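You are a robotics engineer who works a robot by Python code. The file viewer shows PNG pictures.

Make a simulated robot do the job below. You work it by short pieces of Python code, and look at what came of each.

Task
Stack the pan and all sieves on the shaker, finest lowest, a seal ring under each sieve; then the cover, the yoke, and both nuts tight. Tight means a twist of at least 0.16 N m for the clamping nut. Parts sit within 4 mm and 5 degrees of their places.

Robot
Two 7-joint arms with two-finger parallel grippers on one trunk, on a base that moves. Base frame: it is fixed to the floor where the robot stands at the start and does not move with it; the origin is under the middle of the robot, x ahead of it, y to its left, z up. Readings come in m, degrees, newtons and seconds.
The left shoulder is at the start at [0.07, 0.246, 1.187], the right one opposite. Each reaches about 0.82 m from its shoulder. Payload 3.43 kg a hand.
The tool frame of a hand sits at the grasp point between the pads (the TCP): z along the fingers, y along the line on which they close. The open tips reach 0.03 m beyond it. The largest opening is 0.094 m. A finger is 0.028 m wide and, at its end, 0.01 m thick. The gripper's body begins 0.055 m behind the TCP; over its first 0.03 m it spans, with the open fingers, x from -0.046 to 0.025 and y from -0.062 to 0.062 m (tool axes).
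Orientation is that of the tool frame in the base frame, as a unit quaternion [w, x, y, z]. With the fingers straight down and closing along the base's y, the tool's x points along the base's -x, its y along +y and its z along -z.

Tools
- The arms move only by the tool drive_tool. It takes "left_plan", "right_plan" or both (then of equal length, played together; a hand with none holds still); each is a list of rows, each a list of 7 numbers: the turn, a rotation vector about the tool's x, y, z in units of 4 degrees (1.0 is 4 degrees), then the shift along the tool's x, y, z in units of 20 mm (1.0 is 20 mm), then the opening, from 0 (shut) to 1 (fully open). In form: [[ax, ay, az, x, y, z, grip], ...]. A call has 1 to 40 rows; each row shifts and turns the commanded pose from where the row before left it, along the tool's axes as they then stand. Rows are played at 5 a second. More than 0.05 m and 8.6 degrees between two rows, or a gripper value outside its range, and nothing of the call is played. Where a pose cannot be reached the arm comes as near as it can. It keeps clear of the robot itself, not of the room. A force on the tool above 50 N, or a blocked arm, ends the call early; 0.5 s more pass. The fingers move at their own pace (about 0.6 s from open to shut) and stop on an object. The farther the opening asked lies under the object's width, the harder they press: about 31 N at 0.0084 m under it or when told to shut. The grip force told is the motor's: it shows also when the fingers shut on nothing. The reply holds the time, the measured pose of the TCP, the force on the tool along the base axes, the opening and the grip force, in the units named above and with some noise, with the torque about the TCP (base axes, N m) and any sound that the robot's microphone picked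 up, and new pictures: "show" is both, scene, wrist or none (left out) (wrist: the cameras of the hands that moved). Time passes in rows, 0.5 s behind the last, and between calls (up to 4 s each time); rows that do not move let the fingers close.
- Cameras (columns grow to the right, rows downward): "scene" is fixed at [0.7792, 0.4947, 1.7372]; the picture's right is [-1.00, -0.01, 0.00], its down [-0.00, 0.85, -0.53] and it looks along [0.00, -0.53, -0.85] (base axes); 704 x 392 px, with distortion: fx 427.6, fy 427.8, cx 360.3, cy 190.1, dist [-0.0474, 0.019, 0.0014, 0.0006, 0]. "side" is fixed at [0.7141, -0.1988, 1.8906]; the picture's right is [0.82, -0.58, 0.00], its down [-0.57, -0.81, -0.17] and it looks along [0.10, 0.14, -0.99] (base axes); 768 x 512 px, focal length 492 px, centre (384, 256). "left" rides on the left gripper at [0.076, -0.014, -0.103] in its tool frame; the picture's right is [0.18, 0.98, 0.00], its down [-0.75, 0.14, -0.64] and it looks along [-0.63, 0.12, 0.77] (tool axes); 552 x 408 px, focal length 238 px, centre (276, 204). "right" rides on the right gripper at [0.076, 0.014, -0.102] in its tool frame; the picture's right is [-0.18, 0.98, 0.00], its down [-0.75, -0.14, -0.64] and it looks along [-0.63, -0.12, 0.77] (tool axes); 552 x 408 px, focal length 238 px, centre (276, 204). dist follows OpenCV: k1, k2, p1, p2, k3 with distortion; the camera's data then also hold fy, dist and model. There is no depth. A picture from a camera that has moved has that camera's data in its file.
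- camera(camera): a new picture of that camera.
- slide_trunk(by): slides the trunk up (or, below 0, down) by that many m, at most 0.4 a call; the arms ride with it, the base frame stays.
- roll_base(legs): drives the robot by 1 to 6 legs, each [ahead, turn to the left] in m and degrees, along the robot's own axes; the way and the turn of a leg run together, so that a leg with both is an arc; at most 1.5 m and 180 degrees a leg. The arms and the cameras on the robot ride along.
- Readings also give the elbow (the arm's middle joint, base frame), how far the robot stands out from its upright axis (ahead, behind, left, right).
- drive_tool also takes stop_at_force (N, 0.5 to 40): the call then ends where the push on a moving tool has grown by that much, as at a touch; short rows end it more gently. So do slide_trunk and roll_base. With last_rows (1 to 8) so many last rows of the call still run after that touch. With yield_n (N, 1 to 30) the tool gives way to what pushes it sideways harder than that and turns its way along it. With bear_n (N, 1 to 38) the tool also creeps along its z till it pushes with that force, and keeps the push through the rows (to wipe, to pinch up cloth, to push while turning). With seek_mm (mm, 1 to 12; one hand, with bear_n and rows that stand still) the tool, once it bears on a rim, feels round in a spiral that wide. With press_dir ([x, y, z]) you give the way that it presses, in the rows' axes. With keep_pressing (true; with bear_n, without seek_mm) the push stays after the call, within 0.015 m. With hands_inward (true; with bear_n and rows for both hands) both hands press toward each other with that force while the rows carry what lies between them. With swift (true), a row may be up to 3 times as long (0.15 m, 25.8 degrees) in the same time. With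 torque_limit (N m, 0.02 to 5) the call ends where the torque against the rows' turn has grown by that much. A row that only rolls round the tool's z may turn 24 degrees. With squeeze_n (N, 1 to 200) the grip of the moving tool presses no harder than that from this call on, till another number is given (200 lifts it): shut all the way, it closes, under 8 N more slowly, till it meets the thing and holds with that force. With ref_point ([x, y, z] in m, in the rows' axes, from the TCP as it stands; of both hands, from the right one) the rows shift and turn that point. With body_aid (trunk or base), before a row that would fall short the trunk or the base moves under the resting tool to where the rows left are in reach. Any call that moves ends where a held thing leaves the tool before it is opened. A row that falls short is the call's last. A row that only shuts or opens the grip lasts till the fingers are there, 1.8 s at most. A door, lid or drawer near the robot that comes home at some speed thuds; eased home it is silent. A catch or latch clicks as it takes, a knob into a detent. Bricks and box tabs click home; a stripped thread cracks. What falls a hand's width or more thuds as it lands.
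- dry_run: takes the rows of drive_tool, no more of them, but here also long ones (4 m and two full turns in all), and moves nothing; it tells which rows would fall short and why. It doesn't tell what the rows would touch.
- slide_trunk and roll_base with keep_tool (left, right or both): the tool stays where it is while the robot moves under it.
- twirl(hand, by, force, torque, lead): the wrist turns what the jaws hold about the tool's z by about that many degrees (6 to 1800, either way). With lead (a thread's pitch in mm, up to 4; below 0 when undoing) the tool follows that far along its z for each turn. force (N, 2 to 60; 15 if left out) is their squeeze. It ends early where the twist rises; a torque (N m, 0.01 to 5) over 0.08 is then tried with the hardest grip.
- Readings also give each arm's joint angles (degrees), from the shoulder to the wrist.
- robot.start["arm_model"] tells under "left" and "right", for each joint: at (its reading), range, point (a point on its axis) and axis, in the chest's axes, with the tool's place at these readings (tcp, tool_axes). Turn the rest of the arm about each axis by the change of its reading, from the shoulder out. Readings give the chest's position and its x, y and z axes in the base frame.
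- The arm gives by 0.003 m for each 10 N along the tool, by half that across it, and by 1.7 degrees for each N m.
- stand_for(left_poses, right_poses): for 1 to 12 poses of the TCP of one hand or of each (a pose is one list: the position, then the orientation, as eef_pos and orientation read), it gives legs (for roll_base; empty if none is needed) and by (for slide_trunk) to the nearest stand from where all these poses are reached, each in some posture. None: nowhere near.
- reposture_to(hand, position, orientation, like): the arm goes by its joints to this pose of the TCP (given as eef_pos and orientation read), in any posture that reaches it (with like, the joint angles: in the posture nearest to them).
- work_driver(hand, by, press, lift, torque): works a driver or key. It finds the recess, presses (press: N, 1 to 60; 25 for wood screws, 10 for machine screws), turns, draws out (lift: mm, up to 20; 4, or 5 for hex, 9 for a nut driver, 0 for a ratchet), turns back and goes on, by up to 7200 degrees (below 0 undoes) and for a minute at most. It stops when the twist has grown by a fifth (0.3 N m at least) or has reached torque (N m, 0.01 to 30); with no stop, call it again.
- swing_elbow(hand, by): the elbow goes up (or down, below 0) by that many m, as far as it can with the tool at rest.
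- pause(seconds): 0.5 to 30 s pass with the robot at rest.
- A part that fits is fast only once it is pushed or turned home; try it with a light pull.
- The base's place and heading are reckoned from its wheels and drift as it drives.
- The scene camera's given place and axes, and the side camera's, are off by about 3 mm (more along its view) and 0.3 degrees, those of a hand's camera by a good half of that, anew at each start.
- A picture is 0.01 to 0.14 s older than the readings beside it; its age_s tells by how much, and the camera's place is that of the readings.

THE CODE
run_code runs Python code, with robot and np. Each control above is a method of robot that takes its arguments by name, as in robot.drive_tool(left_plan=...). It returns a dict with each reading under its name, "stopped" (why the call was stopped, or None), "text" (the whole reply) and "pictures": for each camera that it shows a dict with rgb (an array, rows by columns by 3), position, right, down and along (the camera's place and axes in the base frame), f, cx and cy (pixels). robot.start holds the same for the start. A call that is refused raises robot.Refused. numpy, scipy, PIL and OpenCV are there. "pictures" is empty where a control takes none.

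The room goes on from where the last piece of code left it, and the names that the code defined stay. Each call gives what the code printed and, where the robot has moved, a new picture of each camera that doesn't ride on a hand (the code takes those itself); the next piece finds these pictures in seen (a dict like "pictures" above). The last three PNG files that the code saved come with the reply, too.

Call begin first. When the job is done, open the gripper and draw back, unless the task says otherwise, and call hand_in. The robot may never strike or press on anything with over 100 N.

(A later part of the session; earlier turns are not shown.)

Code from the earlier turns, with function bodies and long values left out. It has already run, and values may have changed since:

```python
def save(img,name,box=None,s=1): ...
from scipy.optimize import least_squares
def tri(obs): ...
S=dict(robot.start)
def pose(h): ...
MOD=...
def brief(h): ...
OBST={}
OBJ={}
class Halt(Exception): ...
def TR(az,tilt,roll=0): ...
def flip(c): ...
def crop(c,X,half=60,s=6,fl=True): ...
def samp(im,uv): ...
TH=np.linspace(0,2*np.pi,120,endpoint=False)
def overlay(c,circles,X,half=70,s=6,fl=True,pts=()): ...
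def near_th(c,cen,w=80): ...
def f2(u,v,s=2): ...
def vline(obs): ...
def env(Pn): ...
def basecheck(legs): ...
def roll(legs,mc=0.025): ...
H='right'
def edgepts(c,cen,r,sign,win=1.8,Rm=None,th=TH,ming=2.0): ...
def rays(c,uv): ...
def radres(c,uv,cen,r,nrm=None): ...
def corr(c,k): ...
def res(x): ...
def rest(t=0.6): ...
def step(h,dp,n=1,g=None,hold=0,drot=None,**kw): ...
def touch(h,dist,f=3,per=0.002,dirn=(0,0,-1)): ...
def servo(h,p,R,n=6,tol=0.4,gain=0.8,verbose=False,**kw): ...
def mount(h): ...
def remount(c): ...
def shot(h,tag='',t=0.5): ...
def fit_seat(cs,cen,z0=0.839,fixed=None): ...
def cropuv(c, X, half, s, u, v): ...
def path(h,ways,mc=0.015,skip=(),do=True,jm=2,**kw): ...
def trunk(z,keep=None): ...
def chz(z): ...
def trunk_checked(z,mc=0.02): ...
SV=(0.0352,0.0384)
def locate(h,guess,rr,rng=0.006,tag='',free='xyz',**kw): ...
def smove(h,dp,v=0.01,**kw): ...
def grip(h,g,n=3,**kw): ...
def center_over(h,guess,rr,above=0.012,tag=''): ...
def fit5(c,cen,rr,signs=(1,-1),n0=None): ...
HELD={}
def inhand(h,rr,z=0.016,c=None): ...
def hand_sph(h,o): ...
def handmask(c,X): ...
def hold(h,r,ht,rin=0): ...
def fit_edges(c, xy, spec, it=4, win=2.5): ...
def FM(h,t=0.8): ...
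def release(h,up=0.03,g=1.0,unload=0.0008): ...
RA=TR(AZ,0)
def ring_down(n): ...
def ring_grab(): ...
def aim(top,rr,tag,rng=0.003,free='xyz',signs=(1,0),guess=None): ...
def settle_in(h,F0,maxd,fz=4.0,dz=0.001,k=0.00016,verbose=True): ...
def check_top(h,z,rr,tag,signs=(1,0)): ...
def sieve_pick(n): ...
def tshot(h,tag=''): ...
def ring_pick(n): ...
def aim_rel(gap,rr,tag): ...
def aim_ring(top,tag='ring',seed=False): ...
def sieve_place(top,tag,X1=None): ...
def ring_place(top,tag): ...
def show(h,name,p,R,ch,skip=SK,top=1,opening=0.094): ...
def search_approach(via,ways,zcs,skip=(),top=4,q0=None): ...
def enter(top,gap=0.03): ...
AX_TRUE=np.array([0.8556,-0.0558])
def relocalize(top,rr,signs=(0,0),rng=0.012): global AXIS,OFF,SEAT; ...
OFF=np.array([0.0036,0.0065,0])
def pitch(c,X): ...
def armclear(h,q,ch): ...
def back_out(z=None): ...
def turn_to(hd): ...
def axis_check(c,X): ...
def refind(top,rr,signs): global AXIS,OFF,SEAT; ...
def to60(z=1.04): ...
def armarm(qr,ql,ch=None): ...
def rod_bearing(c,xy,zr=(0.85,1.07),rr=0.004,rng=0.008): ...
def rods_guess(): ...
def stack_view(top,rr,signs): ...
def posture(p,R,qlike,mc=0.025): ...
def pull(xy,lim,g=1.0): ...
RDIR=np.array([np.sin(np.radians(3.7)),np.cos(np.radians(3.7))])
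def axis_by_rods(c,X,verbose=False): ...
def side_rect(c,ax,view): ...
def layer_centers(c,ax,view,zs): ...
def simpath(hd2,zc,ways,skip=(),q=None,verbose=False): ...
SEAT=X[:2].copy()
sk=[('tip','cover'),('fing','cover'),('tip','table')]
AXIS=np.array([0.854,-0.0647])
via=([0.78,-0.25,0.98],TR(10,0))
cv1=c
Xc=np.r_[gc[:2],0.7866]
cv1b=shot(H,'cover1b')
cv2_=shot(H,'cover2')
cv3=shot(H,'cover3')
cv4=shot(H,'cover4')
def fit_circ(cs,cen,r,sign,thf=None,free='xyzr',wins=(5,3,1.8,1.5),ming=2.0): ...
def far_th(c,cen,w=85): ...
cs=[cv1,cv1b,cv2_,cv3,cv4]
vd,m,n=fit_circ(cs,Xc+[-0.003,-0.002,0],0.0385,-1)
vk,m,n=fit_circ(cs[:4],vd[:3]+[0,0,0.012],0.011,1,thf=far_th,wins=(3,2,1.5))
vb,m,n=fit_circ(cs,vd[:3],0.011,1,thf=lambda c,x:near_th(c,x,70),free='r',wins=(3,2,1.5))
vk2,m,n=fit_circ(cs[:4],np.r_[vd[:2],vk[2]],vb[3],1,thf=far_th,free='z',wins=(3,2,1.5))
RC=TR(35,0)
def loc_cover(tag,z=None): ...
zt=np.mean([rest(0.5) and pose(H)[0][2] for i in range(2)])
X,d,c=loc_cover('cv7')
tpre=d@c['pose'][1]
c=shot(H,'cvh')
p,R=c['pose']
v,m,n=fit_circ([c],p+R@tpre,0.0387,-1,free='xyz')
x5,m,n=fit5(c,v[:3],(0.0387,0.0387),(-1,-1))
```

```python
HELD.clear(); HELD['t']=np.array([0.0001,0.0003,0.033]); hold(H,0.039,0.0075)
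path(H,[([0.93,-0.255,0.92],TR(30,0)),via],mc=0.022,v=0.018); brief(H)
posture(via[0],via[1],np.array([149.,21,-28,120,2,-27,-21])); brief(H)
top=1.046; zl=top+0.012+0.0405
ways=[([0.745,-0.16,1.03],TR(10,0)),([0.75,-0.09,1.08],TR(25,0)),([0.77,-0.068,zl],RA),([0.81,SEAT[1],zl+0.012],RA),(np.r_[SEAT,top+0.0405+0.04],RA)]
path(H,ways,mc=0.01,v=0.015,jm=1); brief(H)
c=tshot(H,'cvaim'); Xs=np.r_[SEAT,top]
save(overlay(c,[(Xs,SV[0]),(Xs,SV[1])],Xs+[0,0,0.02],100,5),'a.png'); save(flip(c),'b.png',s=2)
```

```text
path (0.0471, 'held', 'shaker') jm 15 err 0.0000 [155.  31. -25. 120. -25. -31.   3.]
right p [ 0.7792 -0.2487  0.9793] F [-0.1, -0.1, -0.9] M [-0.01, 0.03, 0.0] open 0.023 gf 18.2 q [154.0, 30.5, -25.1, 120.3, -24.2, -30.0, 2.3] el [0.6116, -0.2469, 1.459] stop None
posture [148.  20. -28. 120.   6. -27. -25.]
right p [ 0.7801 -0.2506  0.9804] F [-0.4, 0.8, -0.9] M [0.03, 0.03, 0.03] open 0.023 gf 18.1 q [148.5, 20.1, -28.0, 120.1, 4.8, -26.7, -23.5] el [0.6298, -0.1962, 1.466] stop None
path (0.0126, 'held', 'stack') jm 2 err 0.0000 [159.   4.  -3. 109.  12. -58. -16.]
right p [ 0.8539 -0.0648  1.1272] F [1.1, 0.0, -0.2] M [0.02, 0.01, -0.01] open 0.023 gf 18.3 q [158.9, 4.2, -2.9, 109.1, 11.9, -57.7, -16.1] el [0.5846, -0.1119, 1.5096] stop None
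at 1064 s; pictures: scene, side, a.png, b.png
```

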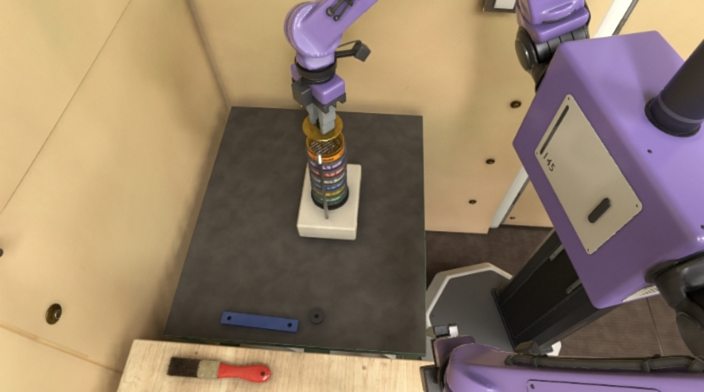

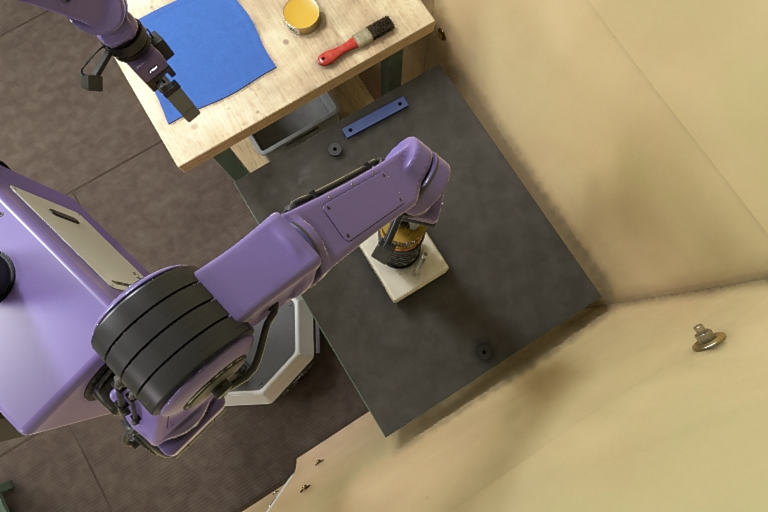

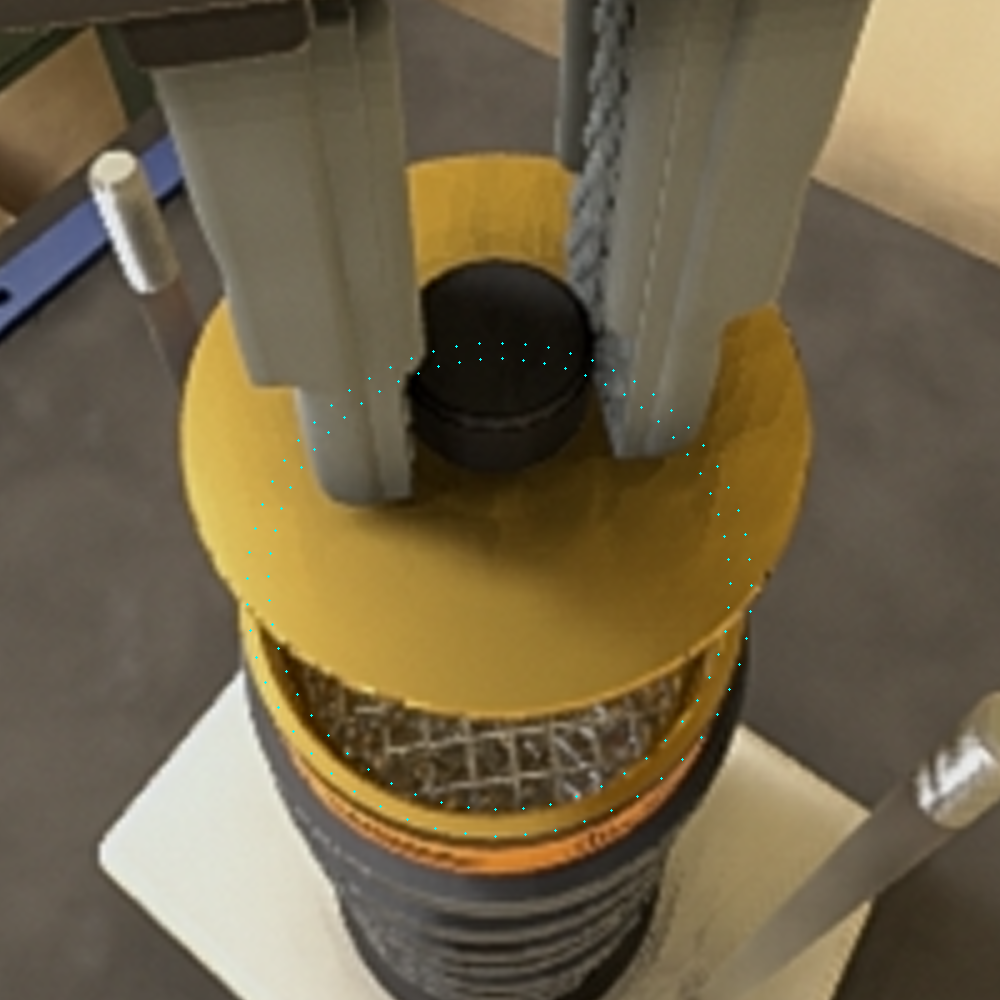

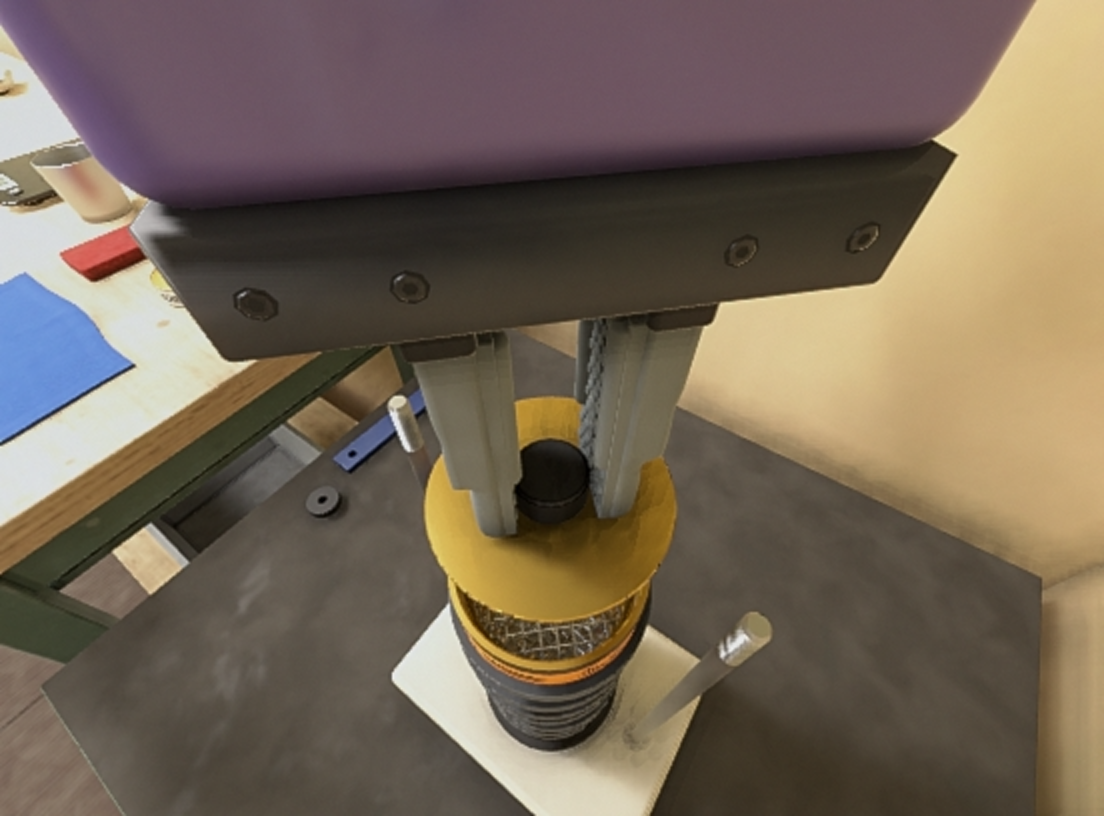

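```python
def aim_sv(tag):
    c=tshot(H,tag); tn=near_th(c,np.r_[SEAT,0],100); p,R=c['pose']; hc=p+R@HELD['t']
    x,m,n=fit_edges(c,SEAT,[(top,SV[0],1,tn),(top,SV[1],-1,tn)],win=2.2); e=x-hc[:2]; gap=hc[2]-HELD['ht']-top
    print(' aim',x,'res %.2f'%m,n,'err',np.round(e*1000,1),'gap %.1f'%(gap*1000)); return np.r_[x,top],e,gap,c
X1,e,gap,c=aim_sv('cvaim1'); cA=c
if np.abs(e).max()>0.003: raise Halt('aim')
smove(H,np.r_[e,-(gap-0.028)],v=0.004,stop_at_force=4)
X2,e,gap,c=aim_sv('cvaim2'); save(overlay(c,[(X2,SV[0]),(X2,SV[1])],X2+[0,0,0.02],100,5),'a.png')
if np.abs(e).max()>0.0018: raise Halt('aim2')
smove(H,np.r_[e*0.8,-(gap-0.002)],v=0.003,stop_at_force=3.5)
tot,F=settle_in(H,np.array([0,0,-0.5]),0.011,fz=3.3)
c=tshot(H,'cvdown'); p,R=c['pose']; v=p+R@HELD['t']; print('cover top',v); save(crop(c,v,100,5),'b.png')
```

```text
aim [ 0.8518 -0.0648] res 0.30 72 err [-2.1 -0.3] gap 40.7
 aim [ 0.8521 -0.0649] res 0.30 47 err [0.4 0.1] gap 28.1
   z1.0863 [ 0.  0. -1.] F[ 0.7 -0.2  0.4]
   z1.0861 [ 0.  0. -2.] F[-0.3 -0.4 -0.4]
   z1.0847 [ 0.  0. -3.] F[-0.4  0.2 -0.2]
   z1.0842 [ 0.  0. -4.] F[ 0.  -0.5 -0.5]
   z1.0836 [ 0.  0. -5.] F[ 0.1 -0.8  0. ]
   z1.0820 [ 0.  0. -6.] F[0.6 0.  1.1]
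   z1.0818 [ 0.  0. -7.] F[ 0.2  0.1 -0.7]
   z1.0810 [ 0.  0. -8.] F[-0.2 -0.4 -0.2]
   z1.0805 [ 0.  0. -9.] F[ 0.1 -0.9  3.7] [-0.04, 0.02, 0.0]
cover top [ 0.8518 -0.0645  1.0475]
at 1076 s; pictures: scene, side, a.png, b.png
```

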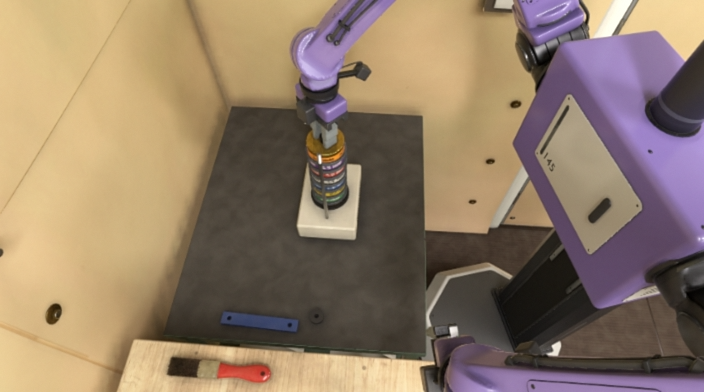

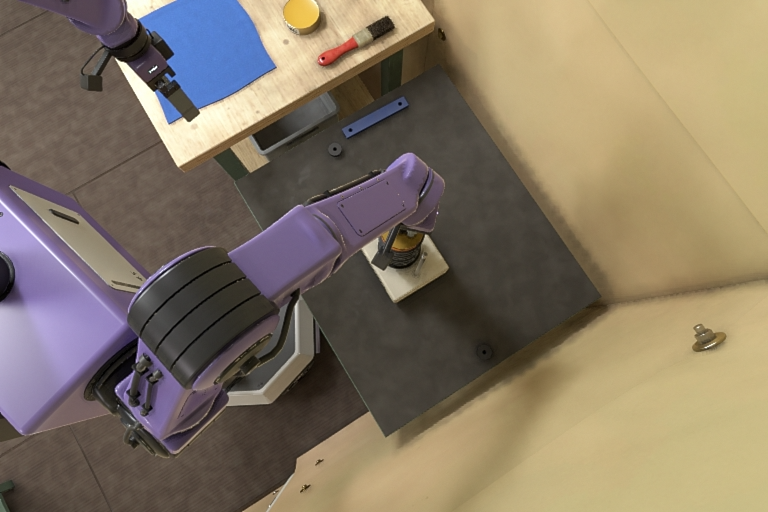

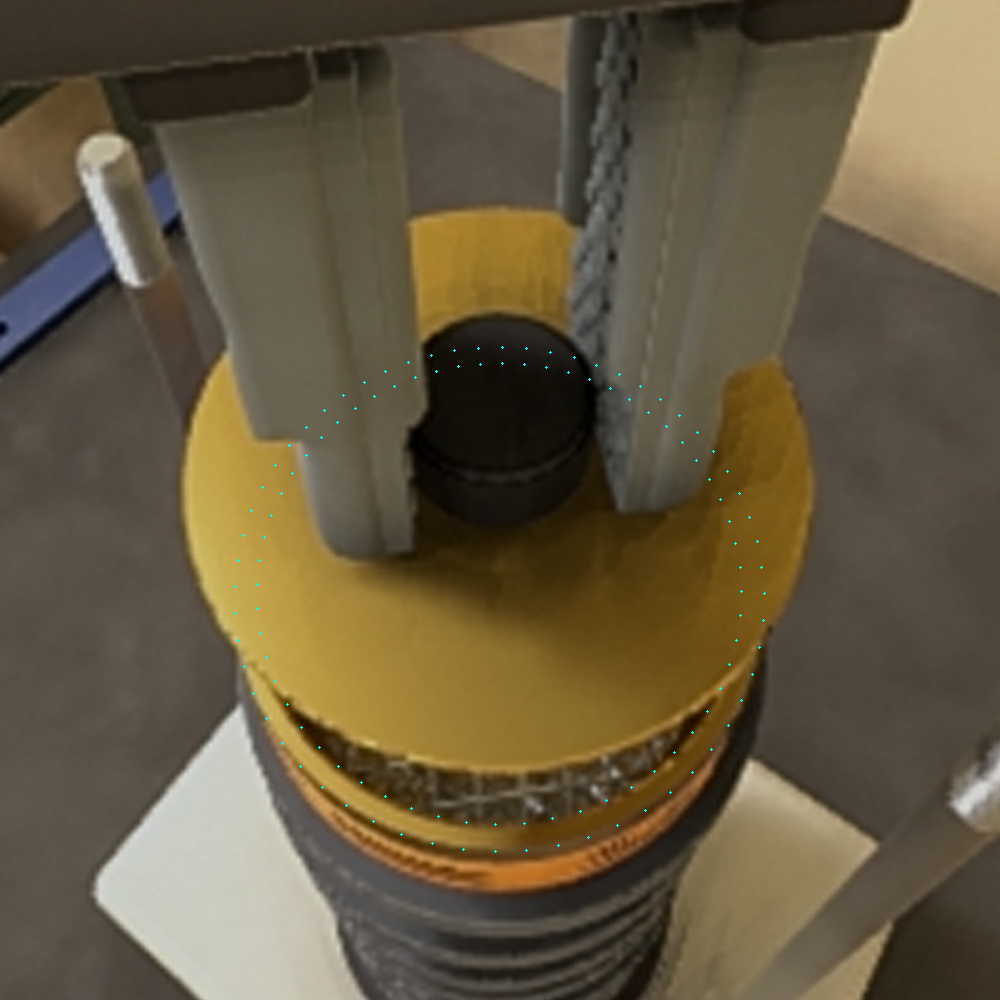

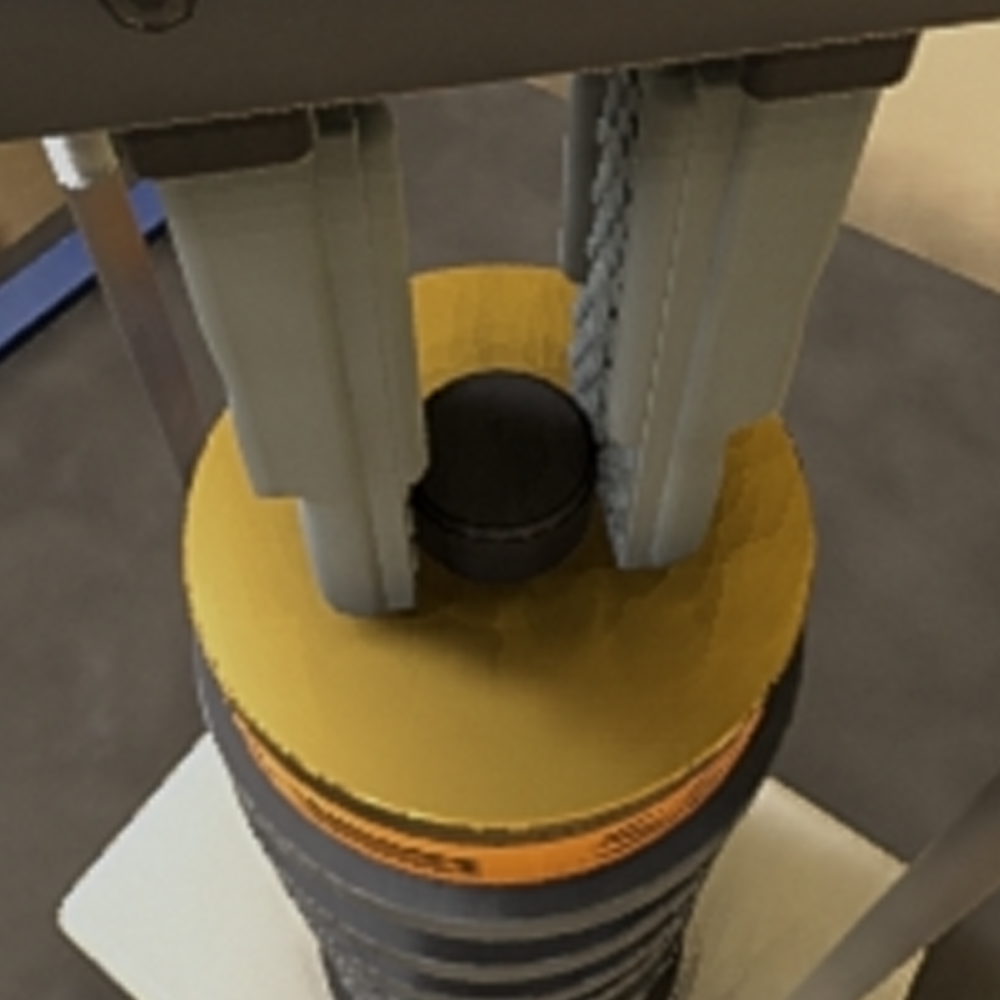

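```python
release(H,0.03,g=0.5)
grip(H,0.85,2)
c=shot(H,'cvchk'); cB=c
v,m,n=fit_circ([c],np.r_[SEAT,1.048],0.0385,0,free='xyz',wins=(3,1.8,1.5)); print(v,m,n)
x5,m,n=fit5(c,v[:3],(0.0385,0.0385),(0,0)); print(x5[:3],np.degrees(x5[3:]),m,n)
OBST['stack']=(np.array(AX_TRUE)[:2],0.0425,0.84,1.049); OBST['knob']=(np.array(AX_TRUE)[:2],0.012,1.04,1.061)
print(axis_by_rods(c,v[:3]))
save(overlay(c,[(v[:3],0.0385)],v[:3],100,5),'a.png'); save(flip(c),'b.png',s=2); brief(H)
```

```text
[ 0.8521 -0.0658  1.0476  0.0385] 0.09 107
[ 0.8521 -0.0657  1.0474] [-0.0376 -0.347 ] 0.08207562588847389 212
None
right p [ 0.8519 -0.0655  1.1102] F [0.9, 0.0, 0.6] M [0.02, 0.0, -0.01] open 0.08 gf 0.1 q [157.2, 4.4, -2.8, 110.2, 10.7, -54.4, -16.8] el [0.5899, -0.1114, 1.5075] stop None
at 1080 s; pictures: scene, side, a.png, b.png
```

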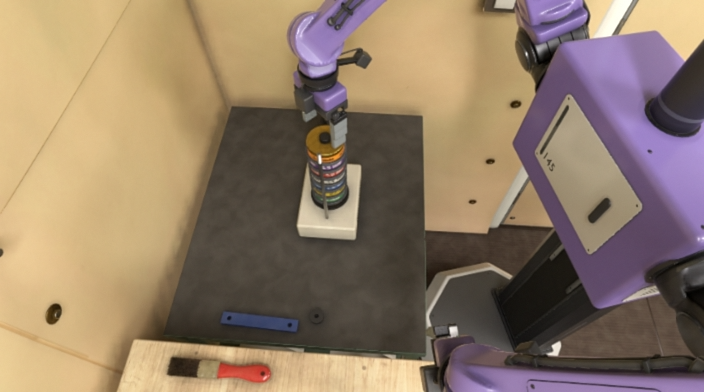

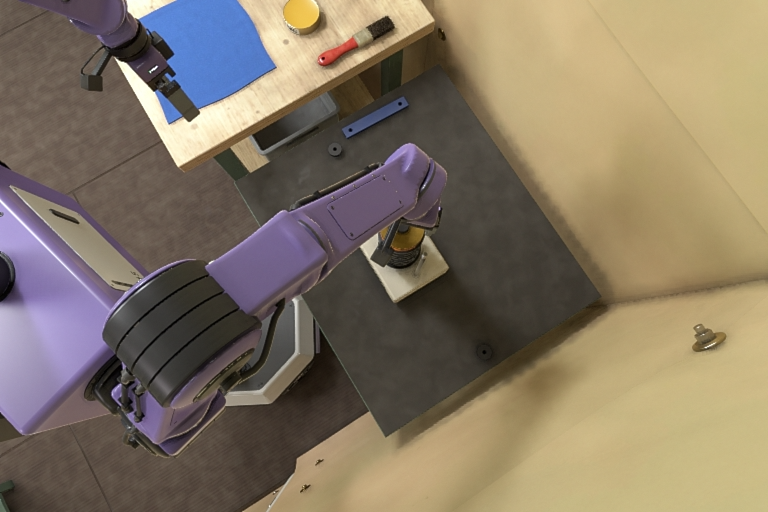

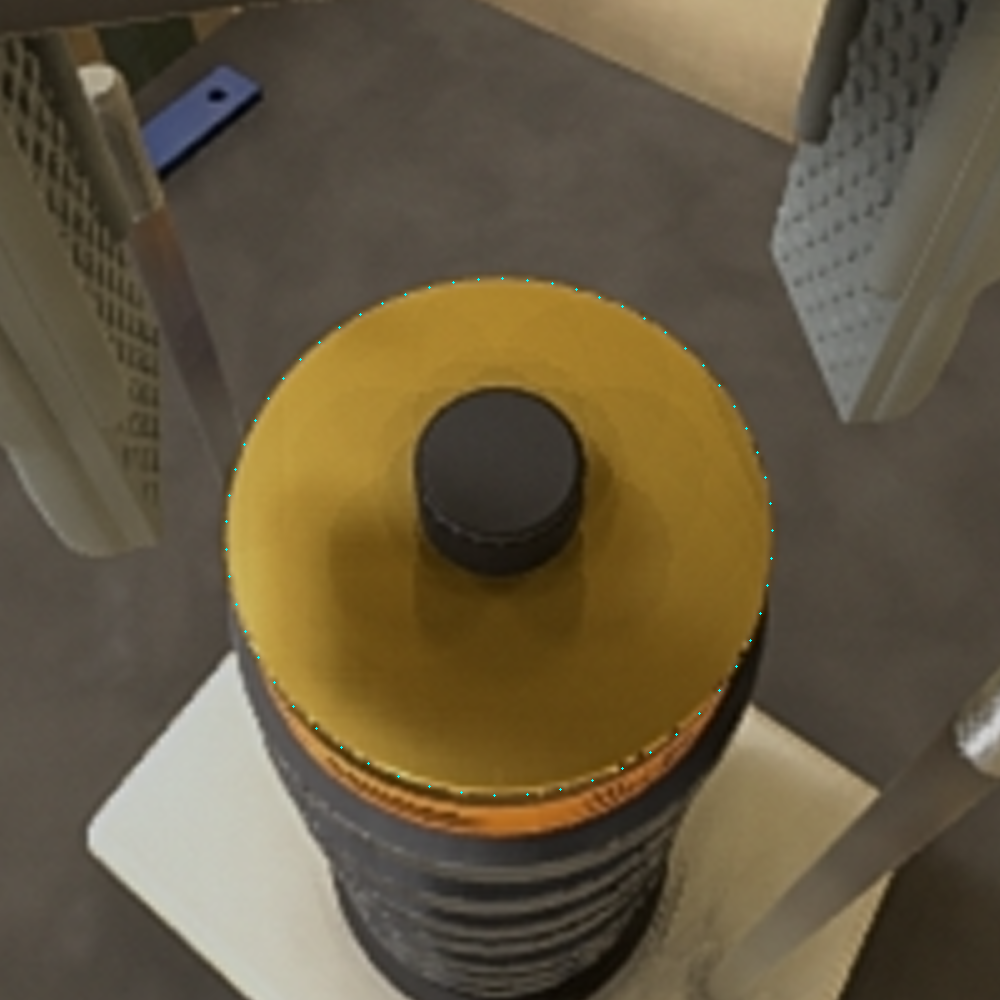

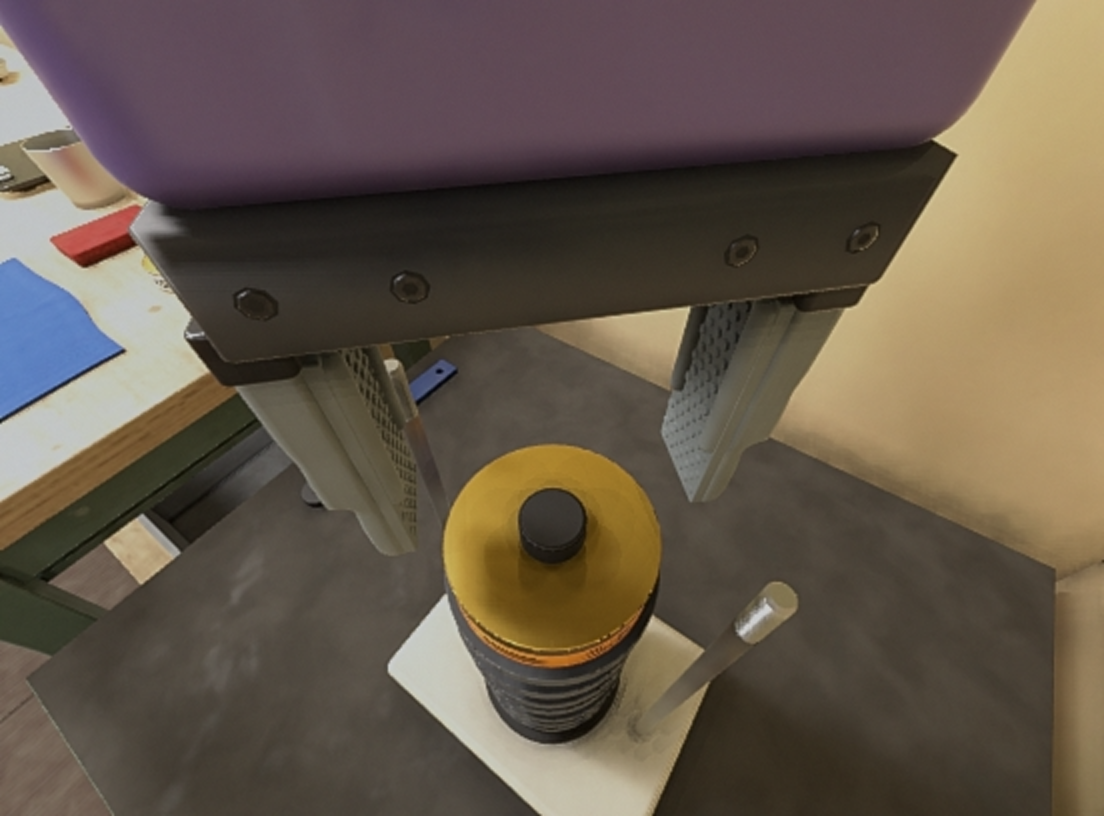

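```python
print(MOD[H]['rng'])
grip(H,0.32,2)
pz=np.r_[SEAT,1.142]
path(H,[(pz,RA)],mc=0.01,v=0.012)
RS=[]
for az in (41.4,86.3,0,-45,-93.7):
    try:
        path(H,[(pz,TR(az,0))],mc=0.01,jm=3)
    except Halt as e:
        print(az,e); continue
    RS.append(shot(H,'rod%d'%az)); print(np.round(S[H+'_joint angles']))
ims=[]
for c in RS:
    ims.append(np.vstack([overlay(c,[(np.r_[AXIS+s*0.068*RDIR,1.0945],0.004)],np.r_[AXIS+s*0.068*RDIR,1.0945],20,7) for s in (1,-1)]))
save(np.hstack(ims),'a.png'); save(np.hstack([flip(RS[1]),flip(RS[-1])]),'b.png',s=1.4)
```

```text
[[ -66.  170.]
 [ -23.  147.]
 [-147.  147.]
 [   2.  144.]
 [-164.  164.]
 [-164.  164.]
 [-172.  172.]]
path (0.031, 'tip', 'knob') jm 10 err 0.0000 [160.   4.  -3. 108.  13. -61. -15.]
path (0.0431, 'tip', 'rodR') jm 10 err 0.0000 [160.   4.  -3. 108.  12. -61. -15.]
[160.   4.  -3. 108.  12. -61. -15.]
path (0.0431, 'tip', 'rodR') jm 9 err 0.0000 [160.  16.   4. 108.  -3. -63. -47.]
[160.  16.   4. 108.  -3. -64. -46.]
path (0.0411, 'tip', 'rodR') jm 9 err 0.0000 [159.  -5.  -9. 108.  26. -61.  16.]
[159.  -6.  -9. 108.  27. -62.  16.]
path (0.0416, 'tip', 'rodL') jm 8 err 0.0000 [158. -15. -14. 108.  41. -64.  52.]
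[158. -13. -13. 108.  38. -64.  54.]
path (0.0432, 'tip', 'rodL') jm 2 err 0.0000 [155. -21. -19. 108.  51. -68.  95.]
-93.7 path refused
at 1094 s; pictures: scene, side, a.png, b.png
```

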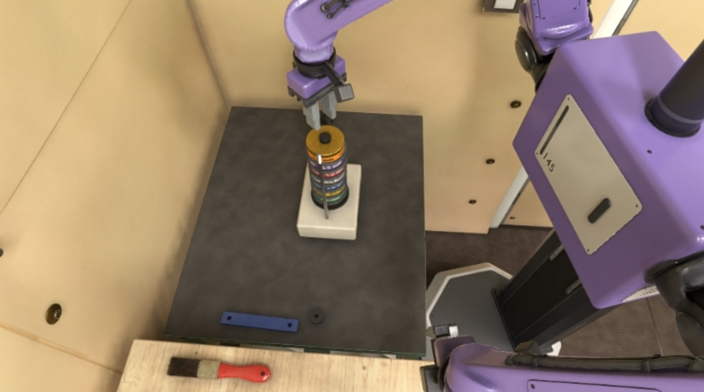

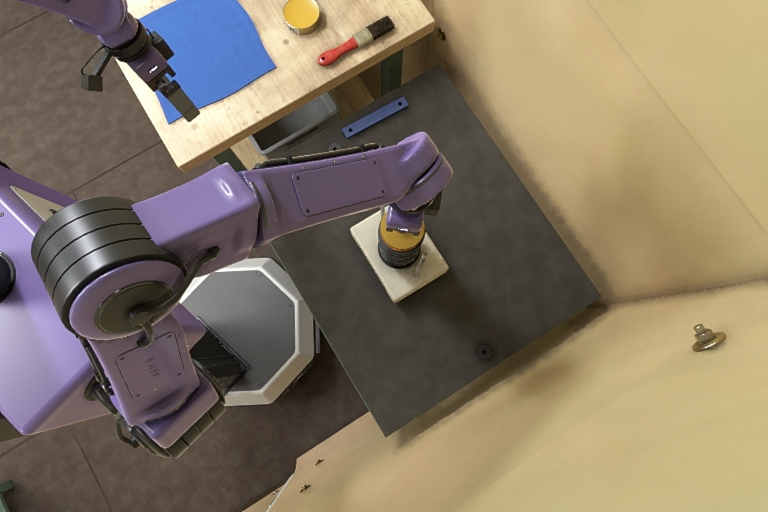

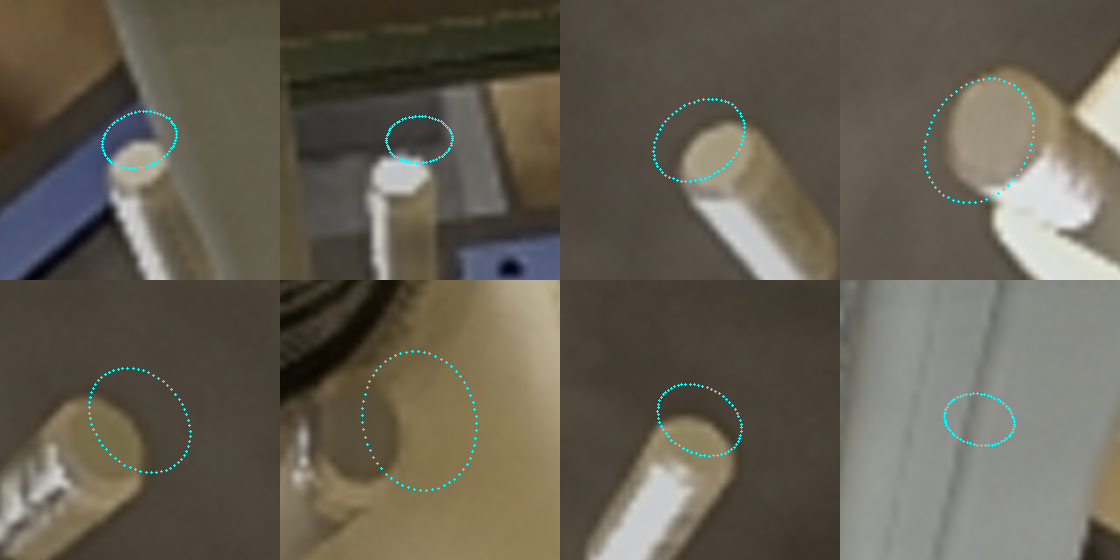

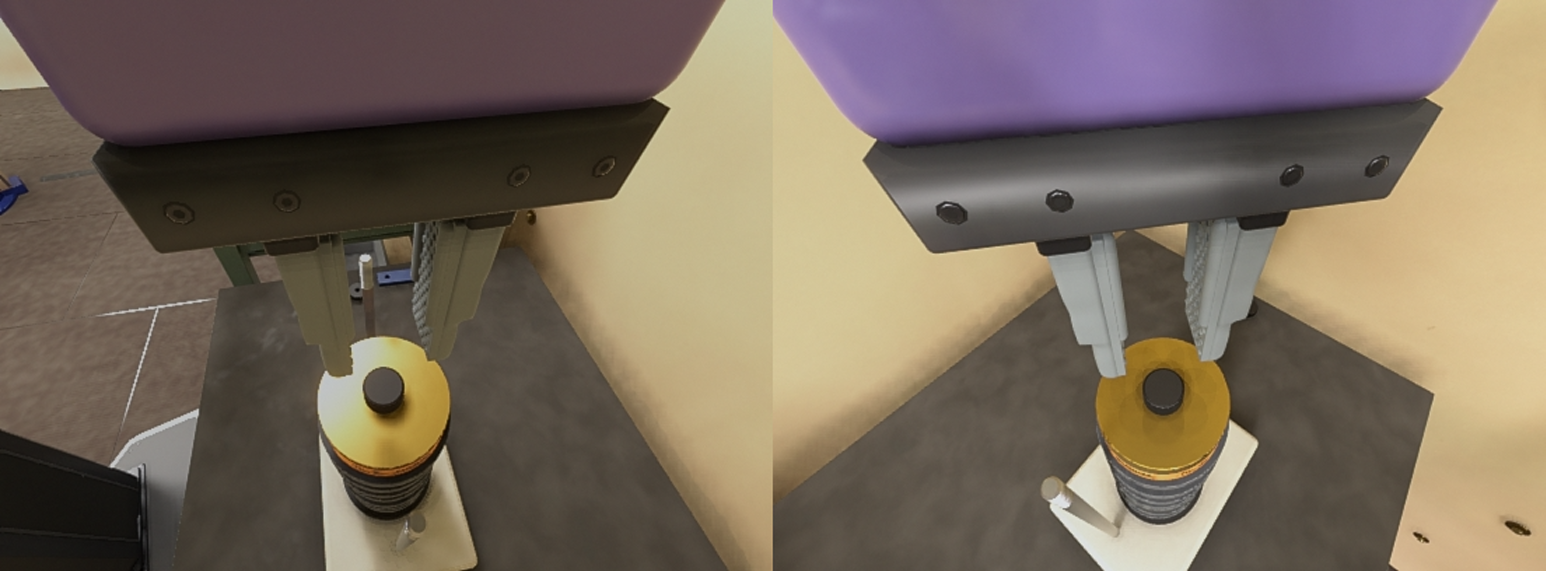

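```python
uvL=[(139,163),(121,177),(160,156),(151,137)]; uvR=[(110,167),(78,152),(138,167)]
gL=np.r_[AXIS+0.068*RDIR,1.0945]; gR=np.r_[AXIS-0.068*RDIR,1.0945]
oL=[(c,cropuv(c,gL,20,7,*uv)) for c,uv in zip(RS,uvL)]; oR=[(c,cropuv(c,gR,20,7,*uv)) for c,uv in zip(RS,uvR)]
print(tri(oL),tri(oR))
CC=[]
for c in RS:
    v,m,n=fit_circ([c],np.r_[SEAT,1.048],0.0385,0,free='xyz',wins=(3,1.8,1.5)); print(c['tag'],v,m,n,c['pose'][0]); CC.append(v[:3])
def shifted(c,d):
    c2=dict(c); c2['position']=np.array(c['position'])+d; c2['pose']=(c['pose'][0]+d,c['pose'][1]); return c2
cm=np.mean(CC,0); RS2=[shifted(c,cm-v) for c,v in zip(RS,CC)]
TL,eL=tri([(c2,o[1]) for c2,o in zip(RS2,oL)]); TRr,eR=tri([(c2,o[1]) for c2,o in zip(RS2,oR)]); print(cm,TL,eL,TRr,eR)
d=TL-TRr; print('spacing',np.linalg.norm(d[:2]),'dir',np.degrees(np.arctan2(d[0],d[1])),'mid',(TL+TRr)/2)
ims=[]
for c in RS2:
    ims.append(np.vstack([overlay(c,[(T,0.0032)],T,14,11) for T in (TL,TRr)]))
save(np.hstack(ims),'a.png')
```

```text
(array([0.8573, 0.0024, 1.0912]), [0.9664982768847499, 2.5100563895315133, 1.0312448711906628, 2.5909004144286407]) (array([ 0.8461, -0.1315,  1.0943]), [0.800141678716813, 2.543579811711344, 1.2016345671013433])
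rod41 [ 0.851  -0.0657  1.0481  0.0385] 0.11 94 [ 0.8525 -0.0665  1.1425]
rod86 [ 0.8496 -0.0664  1.0465  0.0385] 0.11 95 [ 0.8507 -0.0676  1.1404]
rod0 [ 0.8507 -0.0661  1.0494  0.0385] 0.14 79 [ 0.8547 -0.065   1.1432]
rod-45 [ 0.8515 -0.0657  1.0509  0.0385] 0.14 84 [ 0.8543 -0.0649  1.1432]
[ 0.8507 -0.066   1.0487] [0.8568 0.0021 1.0926] [0.40271588395518976, 0.21834786520897947, 0.6866473830853832, 0.4628973083479396] [ 0.8469 -0.1316  1.093 ] [0.4556598349980969, 0.396543023963157, 0.511146337710675]
spacing 0.13402790384837104 dir 4.248751144244567 mid [ 0.8518 -0.0648  1.0928]
at 1094 s; pictures: a.png
```

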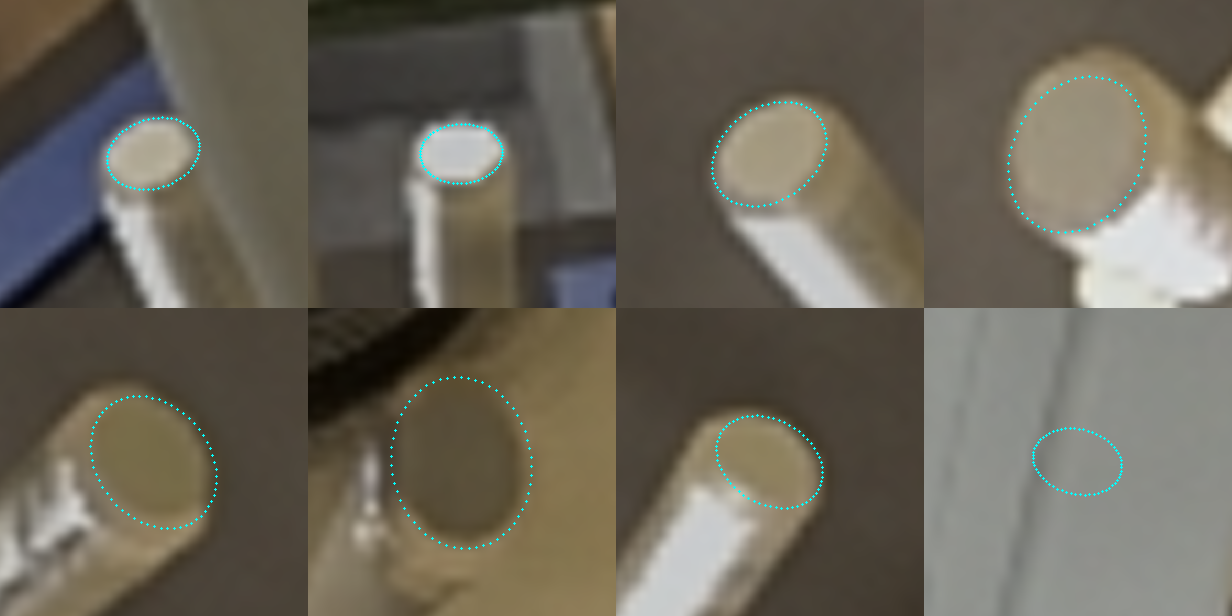

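```python
RT_REL=dict(L=TL-cm,R=TRr-cm); RDIR=np.array([np.sin(np.radians(4.25)),np.cos(np.radians(4.25))])
path(H,[(pz,TR(20,0)),([0.80,-0.066,1.115],TR(20,0)),([0.76,-0.05,1.085],TR(20,0)),([0.745,-0.04,1.06],TR(20,0)),([0.715,0.0,1.0],TR(20,0))],mc=0.012,v=0.018,jm=1)
brief(H)
x,y,hd=S['robot x, y, heading']; q0=np.array(S[H+'_joint angles'])
gy=np.r_[(OBJ['yokeh1'][:2]+OBJ['yokeh2'][:2])/2-OFF[:2],0.812]; sk=[('tip','table'),('fing','table')]
for hd2 in (45,52,60):
    for zc in (1.25,1.21):
        ways=[([0.85,0.19,0.97],TR(20,0)),(np.r_[gy[0]-0.02,gy[1]-0.03,0.90],TR(-5.7,0)),(np.r_[gy[:2],0.85],TR(-5.7,0)),(gy,TR(-5.7,0))]
        print(hd2,zc,simpath(hd2,zc,ways,sk))
```

```text
path (0.0263, 'tip', 'stack') jm 4 err 0.0000 [154.  -8.  10. 135.  15. -21.   1.]
right p [ 0.7144 -0.0003  1.0001] F [0.4, -0.7, -0.3] M [-0.02, 0.04, -0.01] open 0.0299 gf 0.1 q [154.5, -7.7, 10.0, 135.2, 13.4, -21.1, 2.3] el [0.5849, -0.0405, 1.4945] stop None
45 1.25 ((0.1317, 'fore', 'rodL'), (0.0175, 'fing', 'bench'), np.float64(0.0), 10, array([ 96.,   8., -14.,  60.,  32., -44.,  36.]))
45 1.21 ((0.1317, 'fore', 'rodL'), (0.0175, 'fing', 'bench'), np.float64(0.0), 10, array([103.,   8., -15.,  67.,  32., -45.,  35.]))
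52 1.25 ((0.1474, 'fore', 'rodL'), (0.0175, 'fing', 'bench'), np.float64(0.0), 9, array([100.,  17., -15.,  69.,  32., -38.,  29.]))
52 1.21 ((0.1453, 'fore', 'rodL'), (0.0175, 'fing', 'bench'), np.float64(0.0), 9, array([107.,  16., -17.,  75.,  32., -39.,  30.]))
60 1.25 ((0.1528, 'fore', 'rodL'), (0.0175, 'fing', 'bench'), np.float64(0.0), 7, array([104.,  27., -17.,  77.,  31., -32.,  23.]))
60 1.21 ((0.1508, 'fore', 'rodL'), (0.0175, 'fing', 'bench'), np.float64(0.0), 6, array([112.,  26., -21.,  83.,  30., -34.,  24.]))
at 1104 s; pictures: scene, side
```

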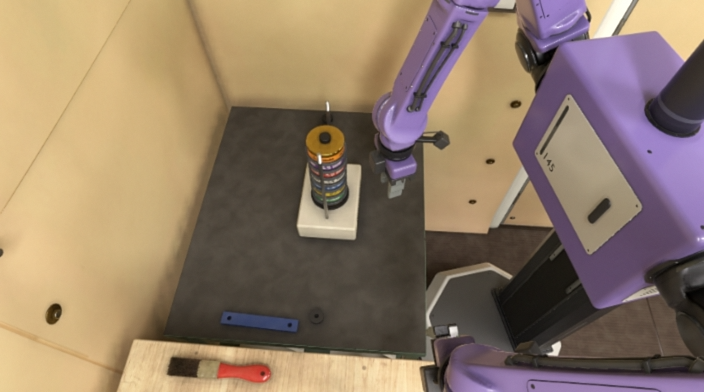

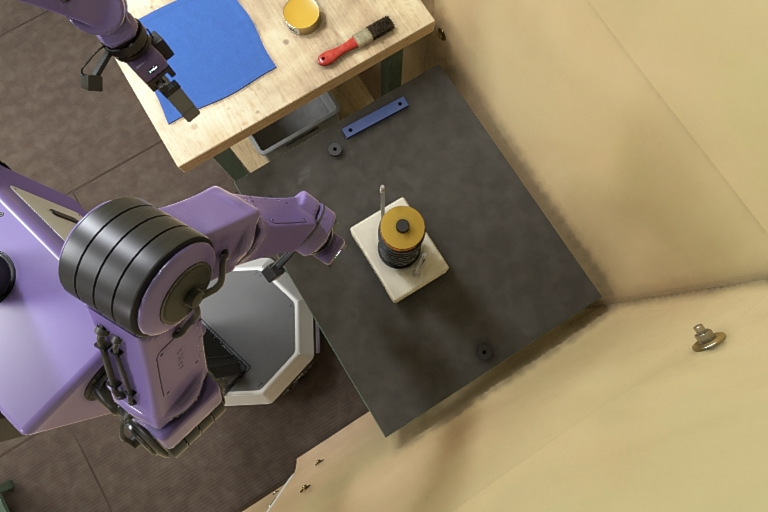

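```python
turn_to(45)
grip(H,0.55,2)
RY=TR(-5.7,0)
path(H,[([0.85,0.19,0.97],TR(20,0)),(np.r_[gy[0]-0.02,gy[1]-0.03,0.92],RY)],mc=0.025,v=0.02)
y1=shot(H,'yoke1'); brief(H)
path(H,[(np.r_[gy[0],gy[1]-0.005,0.875],RY)],mc=0.02,v=0.015)
y2=shot(H,'yoke2'); brief(H)
save(flip(y1),'a.png',s=2); save(flip(y2),'b.png',s=2)
```

```text
(0.063, 'fing', 'stack', 'right', np.float64(0.328), np.float64(0.109), 16) (np.float64(0.3278), np.float64(0.1091), 45.00000000000001)
None [0.3312, 0.108, 44.5] [0.3292, 0.1088, 1.2533]
path (0.0744, 'fing', 'bench') jm 10 err 0.0000 [118.   7. -17.  85.  31. -42.  31.]
right p [0.9816 0.2055 0.9207] F [-0.3, 1.0, -0.3] M [0.03, 0.02, 0.0] open 0.0521 gf 0.0 q [118.5, 7.0, -16.5, 84.1, 29.9, -42.4, 31.8] el [0.7736, 0.1405, 1.3649] stop None
path (0.0434, 'fing', 'bench') jm 30 err 0.0000 [107.   7. -15.  70.  31. -45.  35.]
right p [0.9993 0.2293 0.8763] F [-0.4, 0.3, -0.1] M [-0.05, 0.02, -0.01] open 0.0521 gf 0.1 q [107.6, 7.5, -14.6, 71.3, 30.7, -44.1, 34.9] el [0.7852, 0.1502, 1.3115] stop None
at 1115 s; pictures: scene, side, a.png, b.png
```

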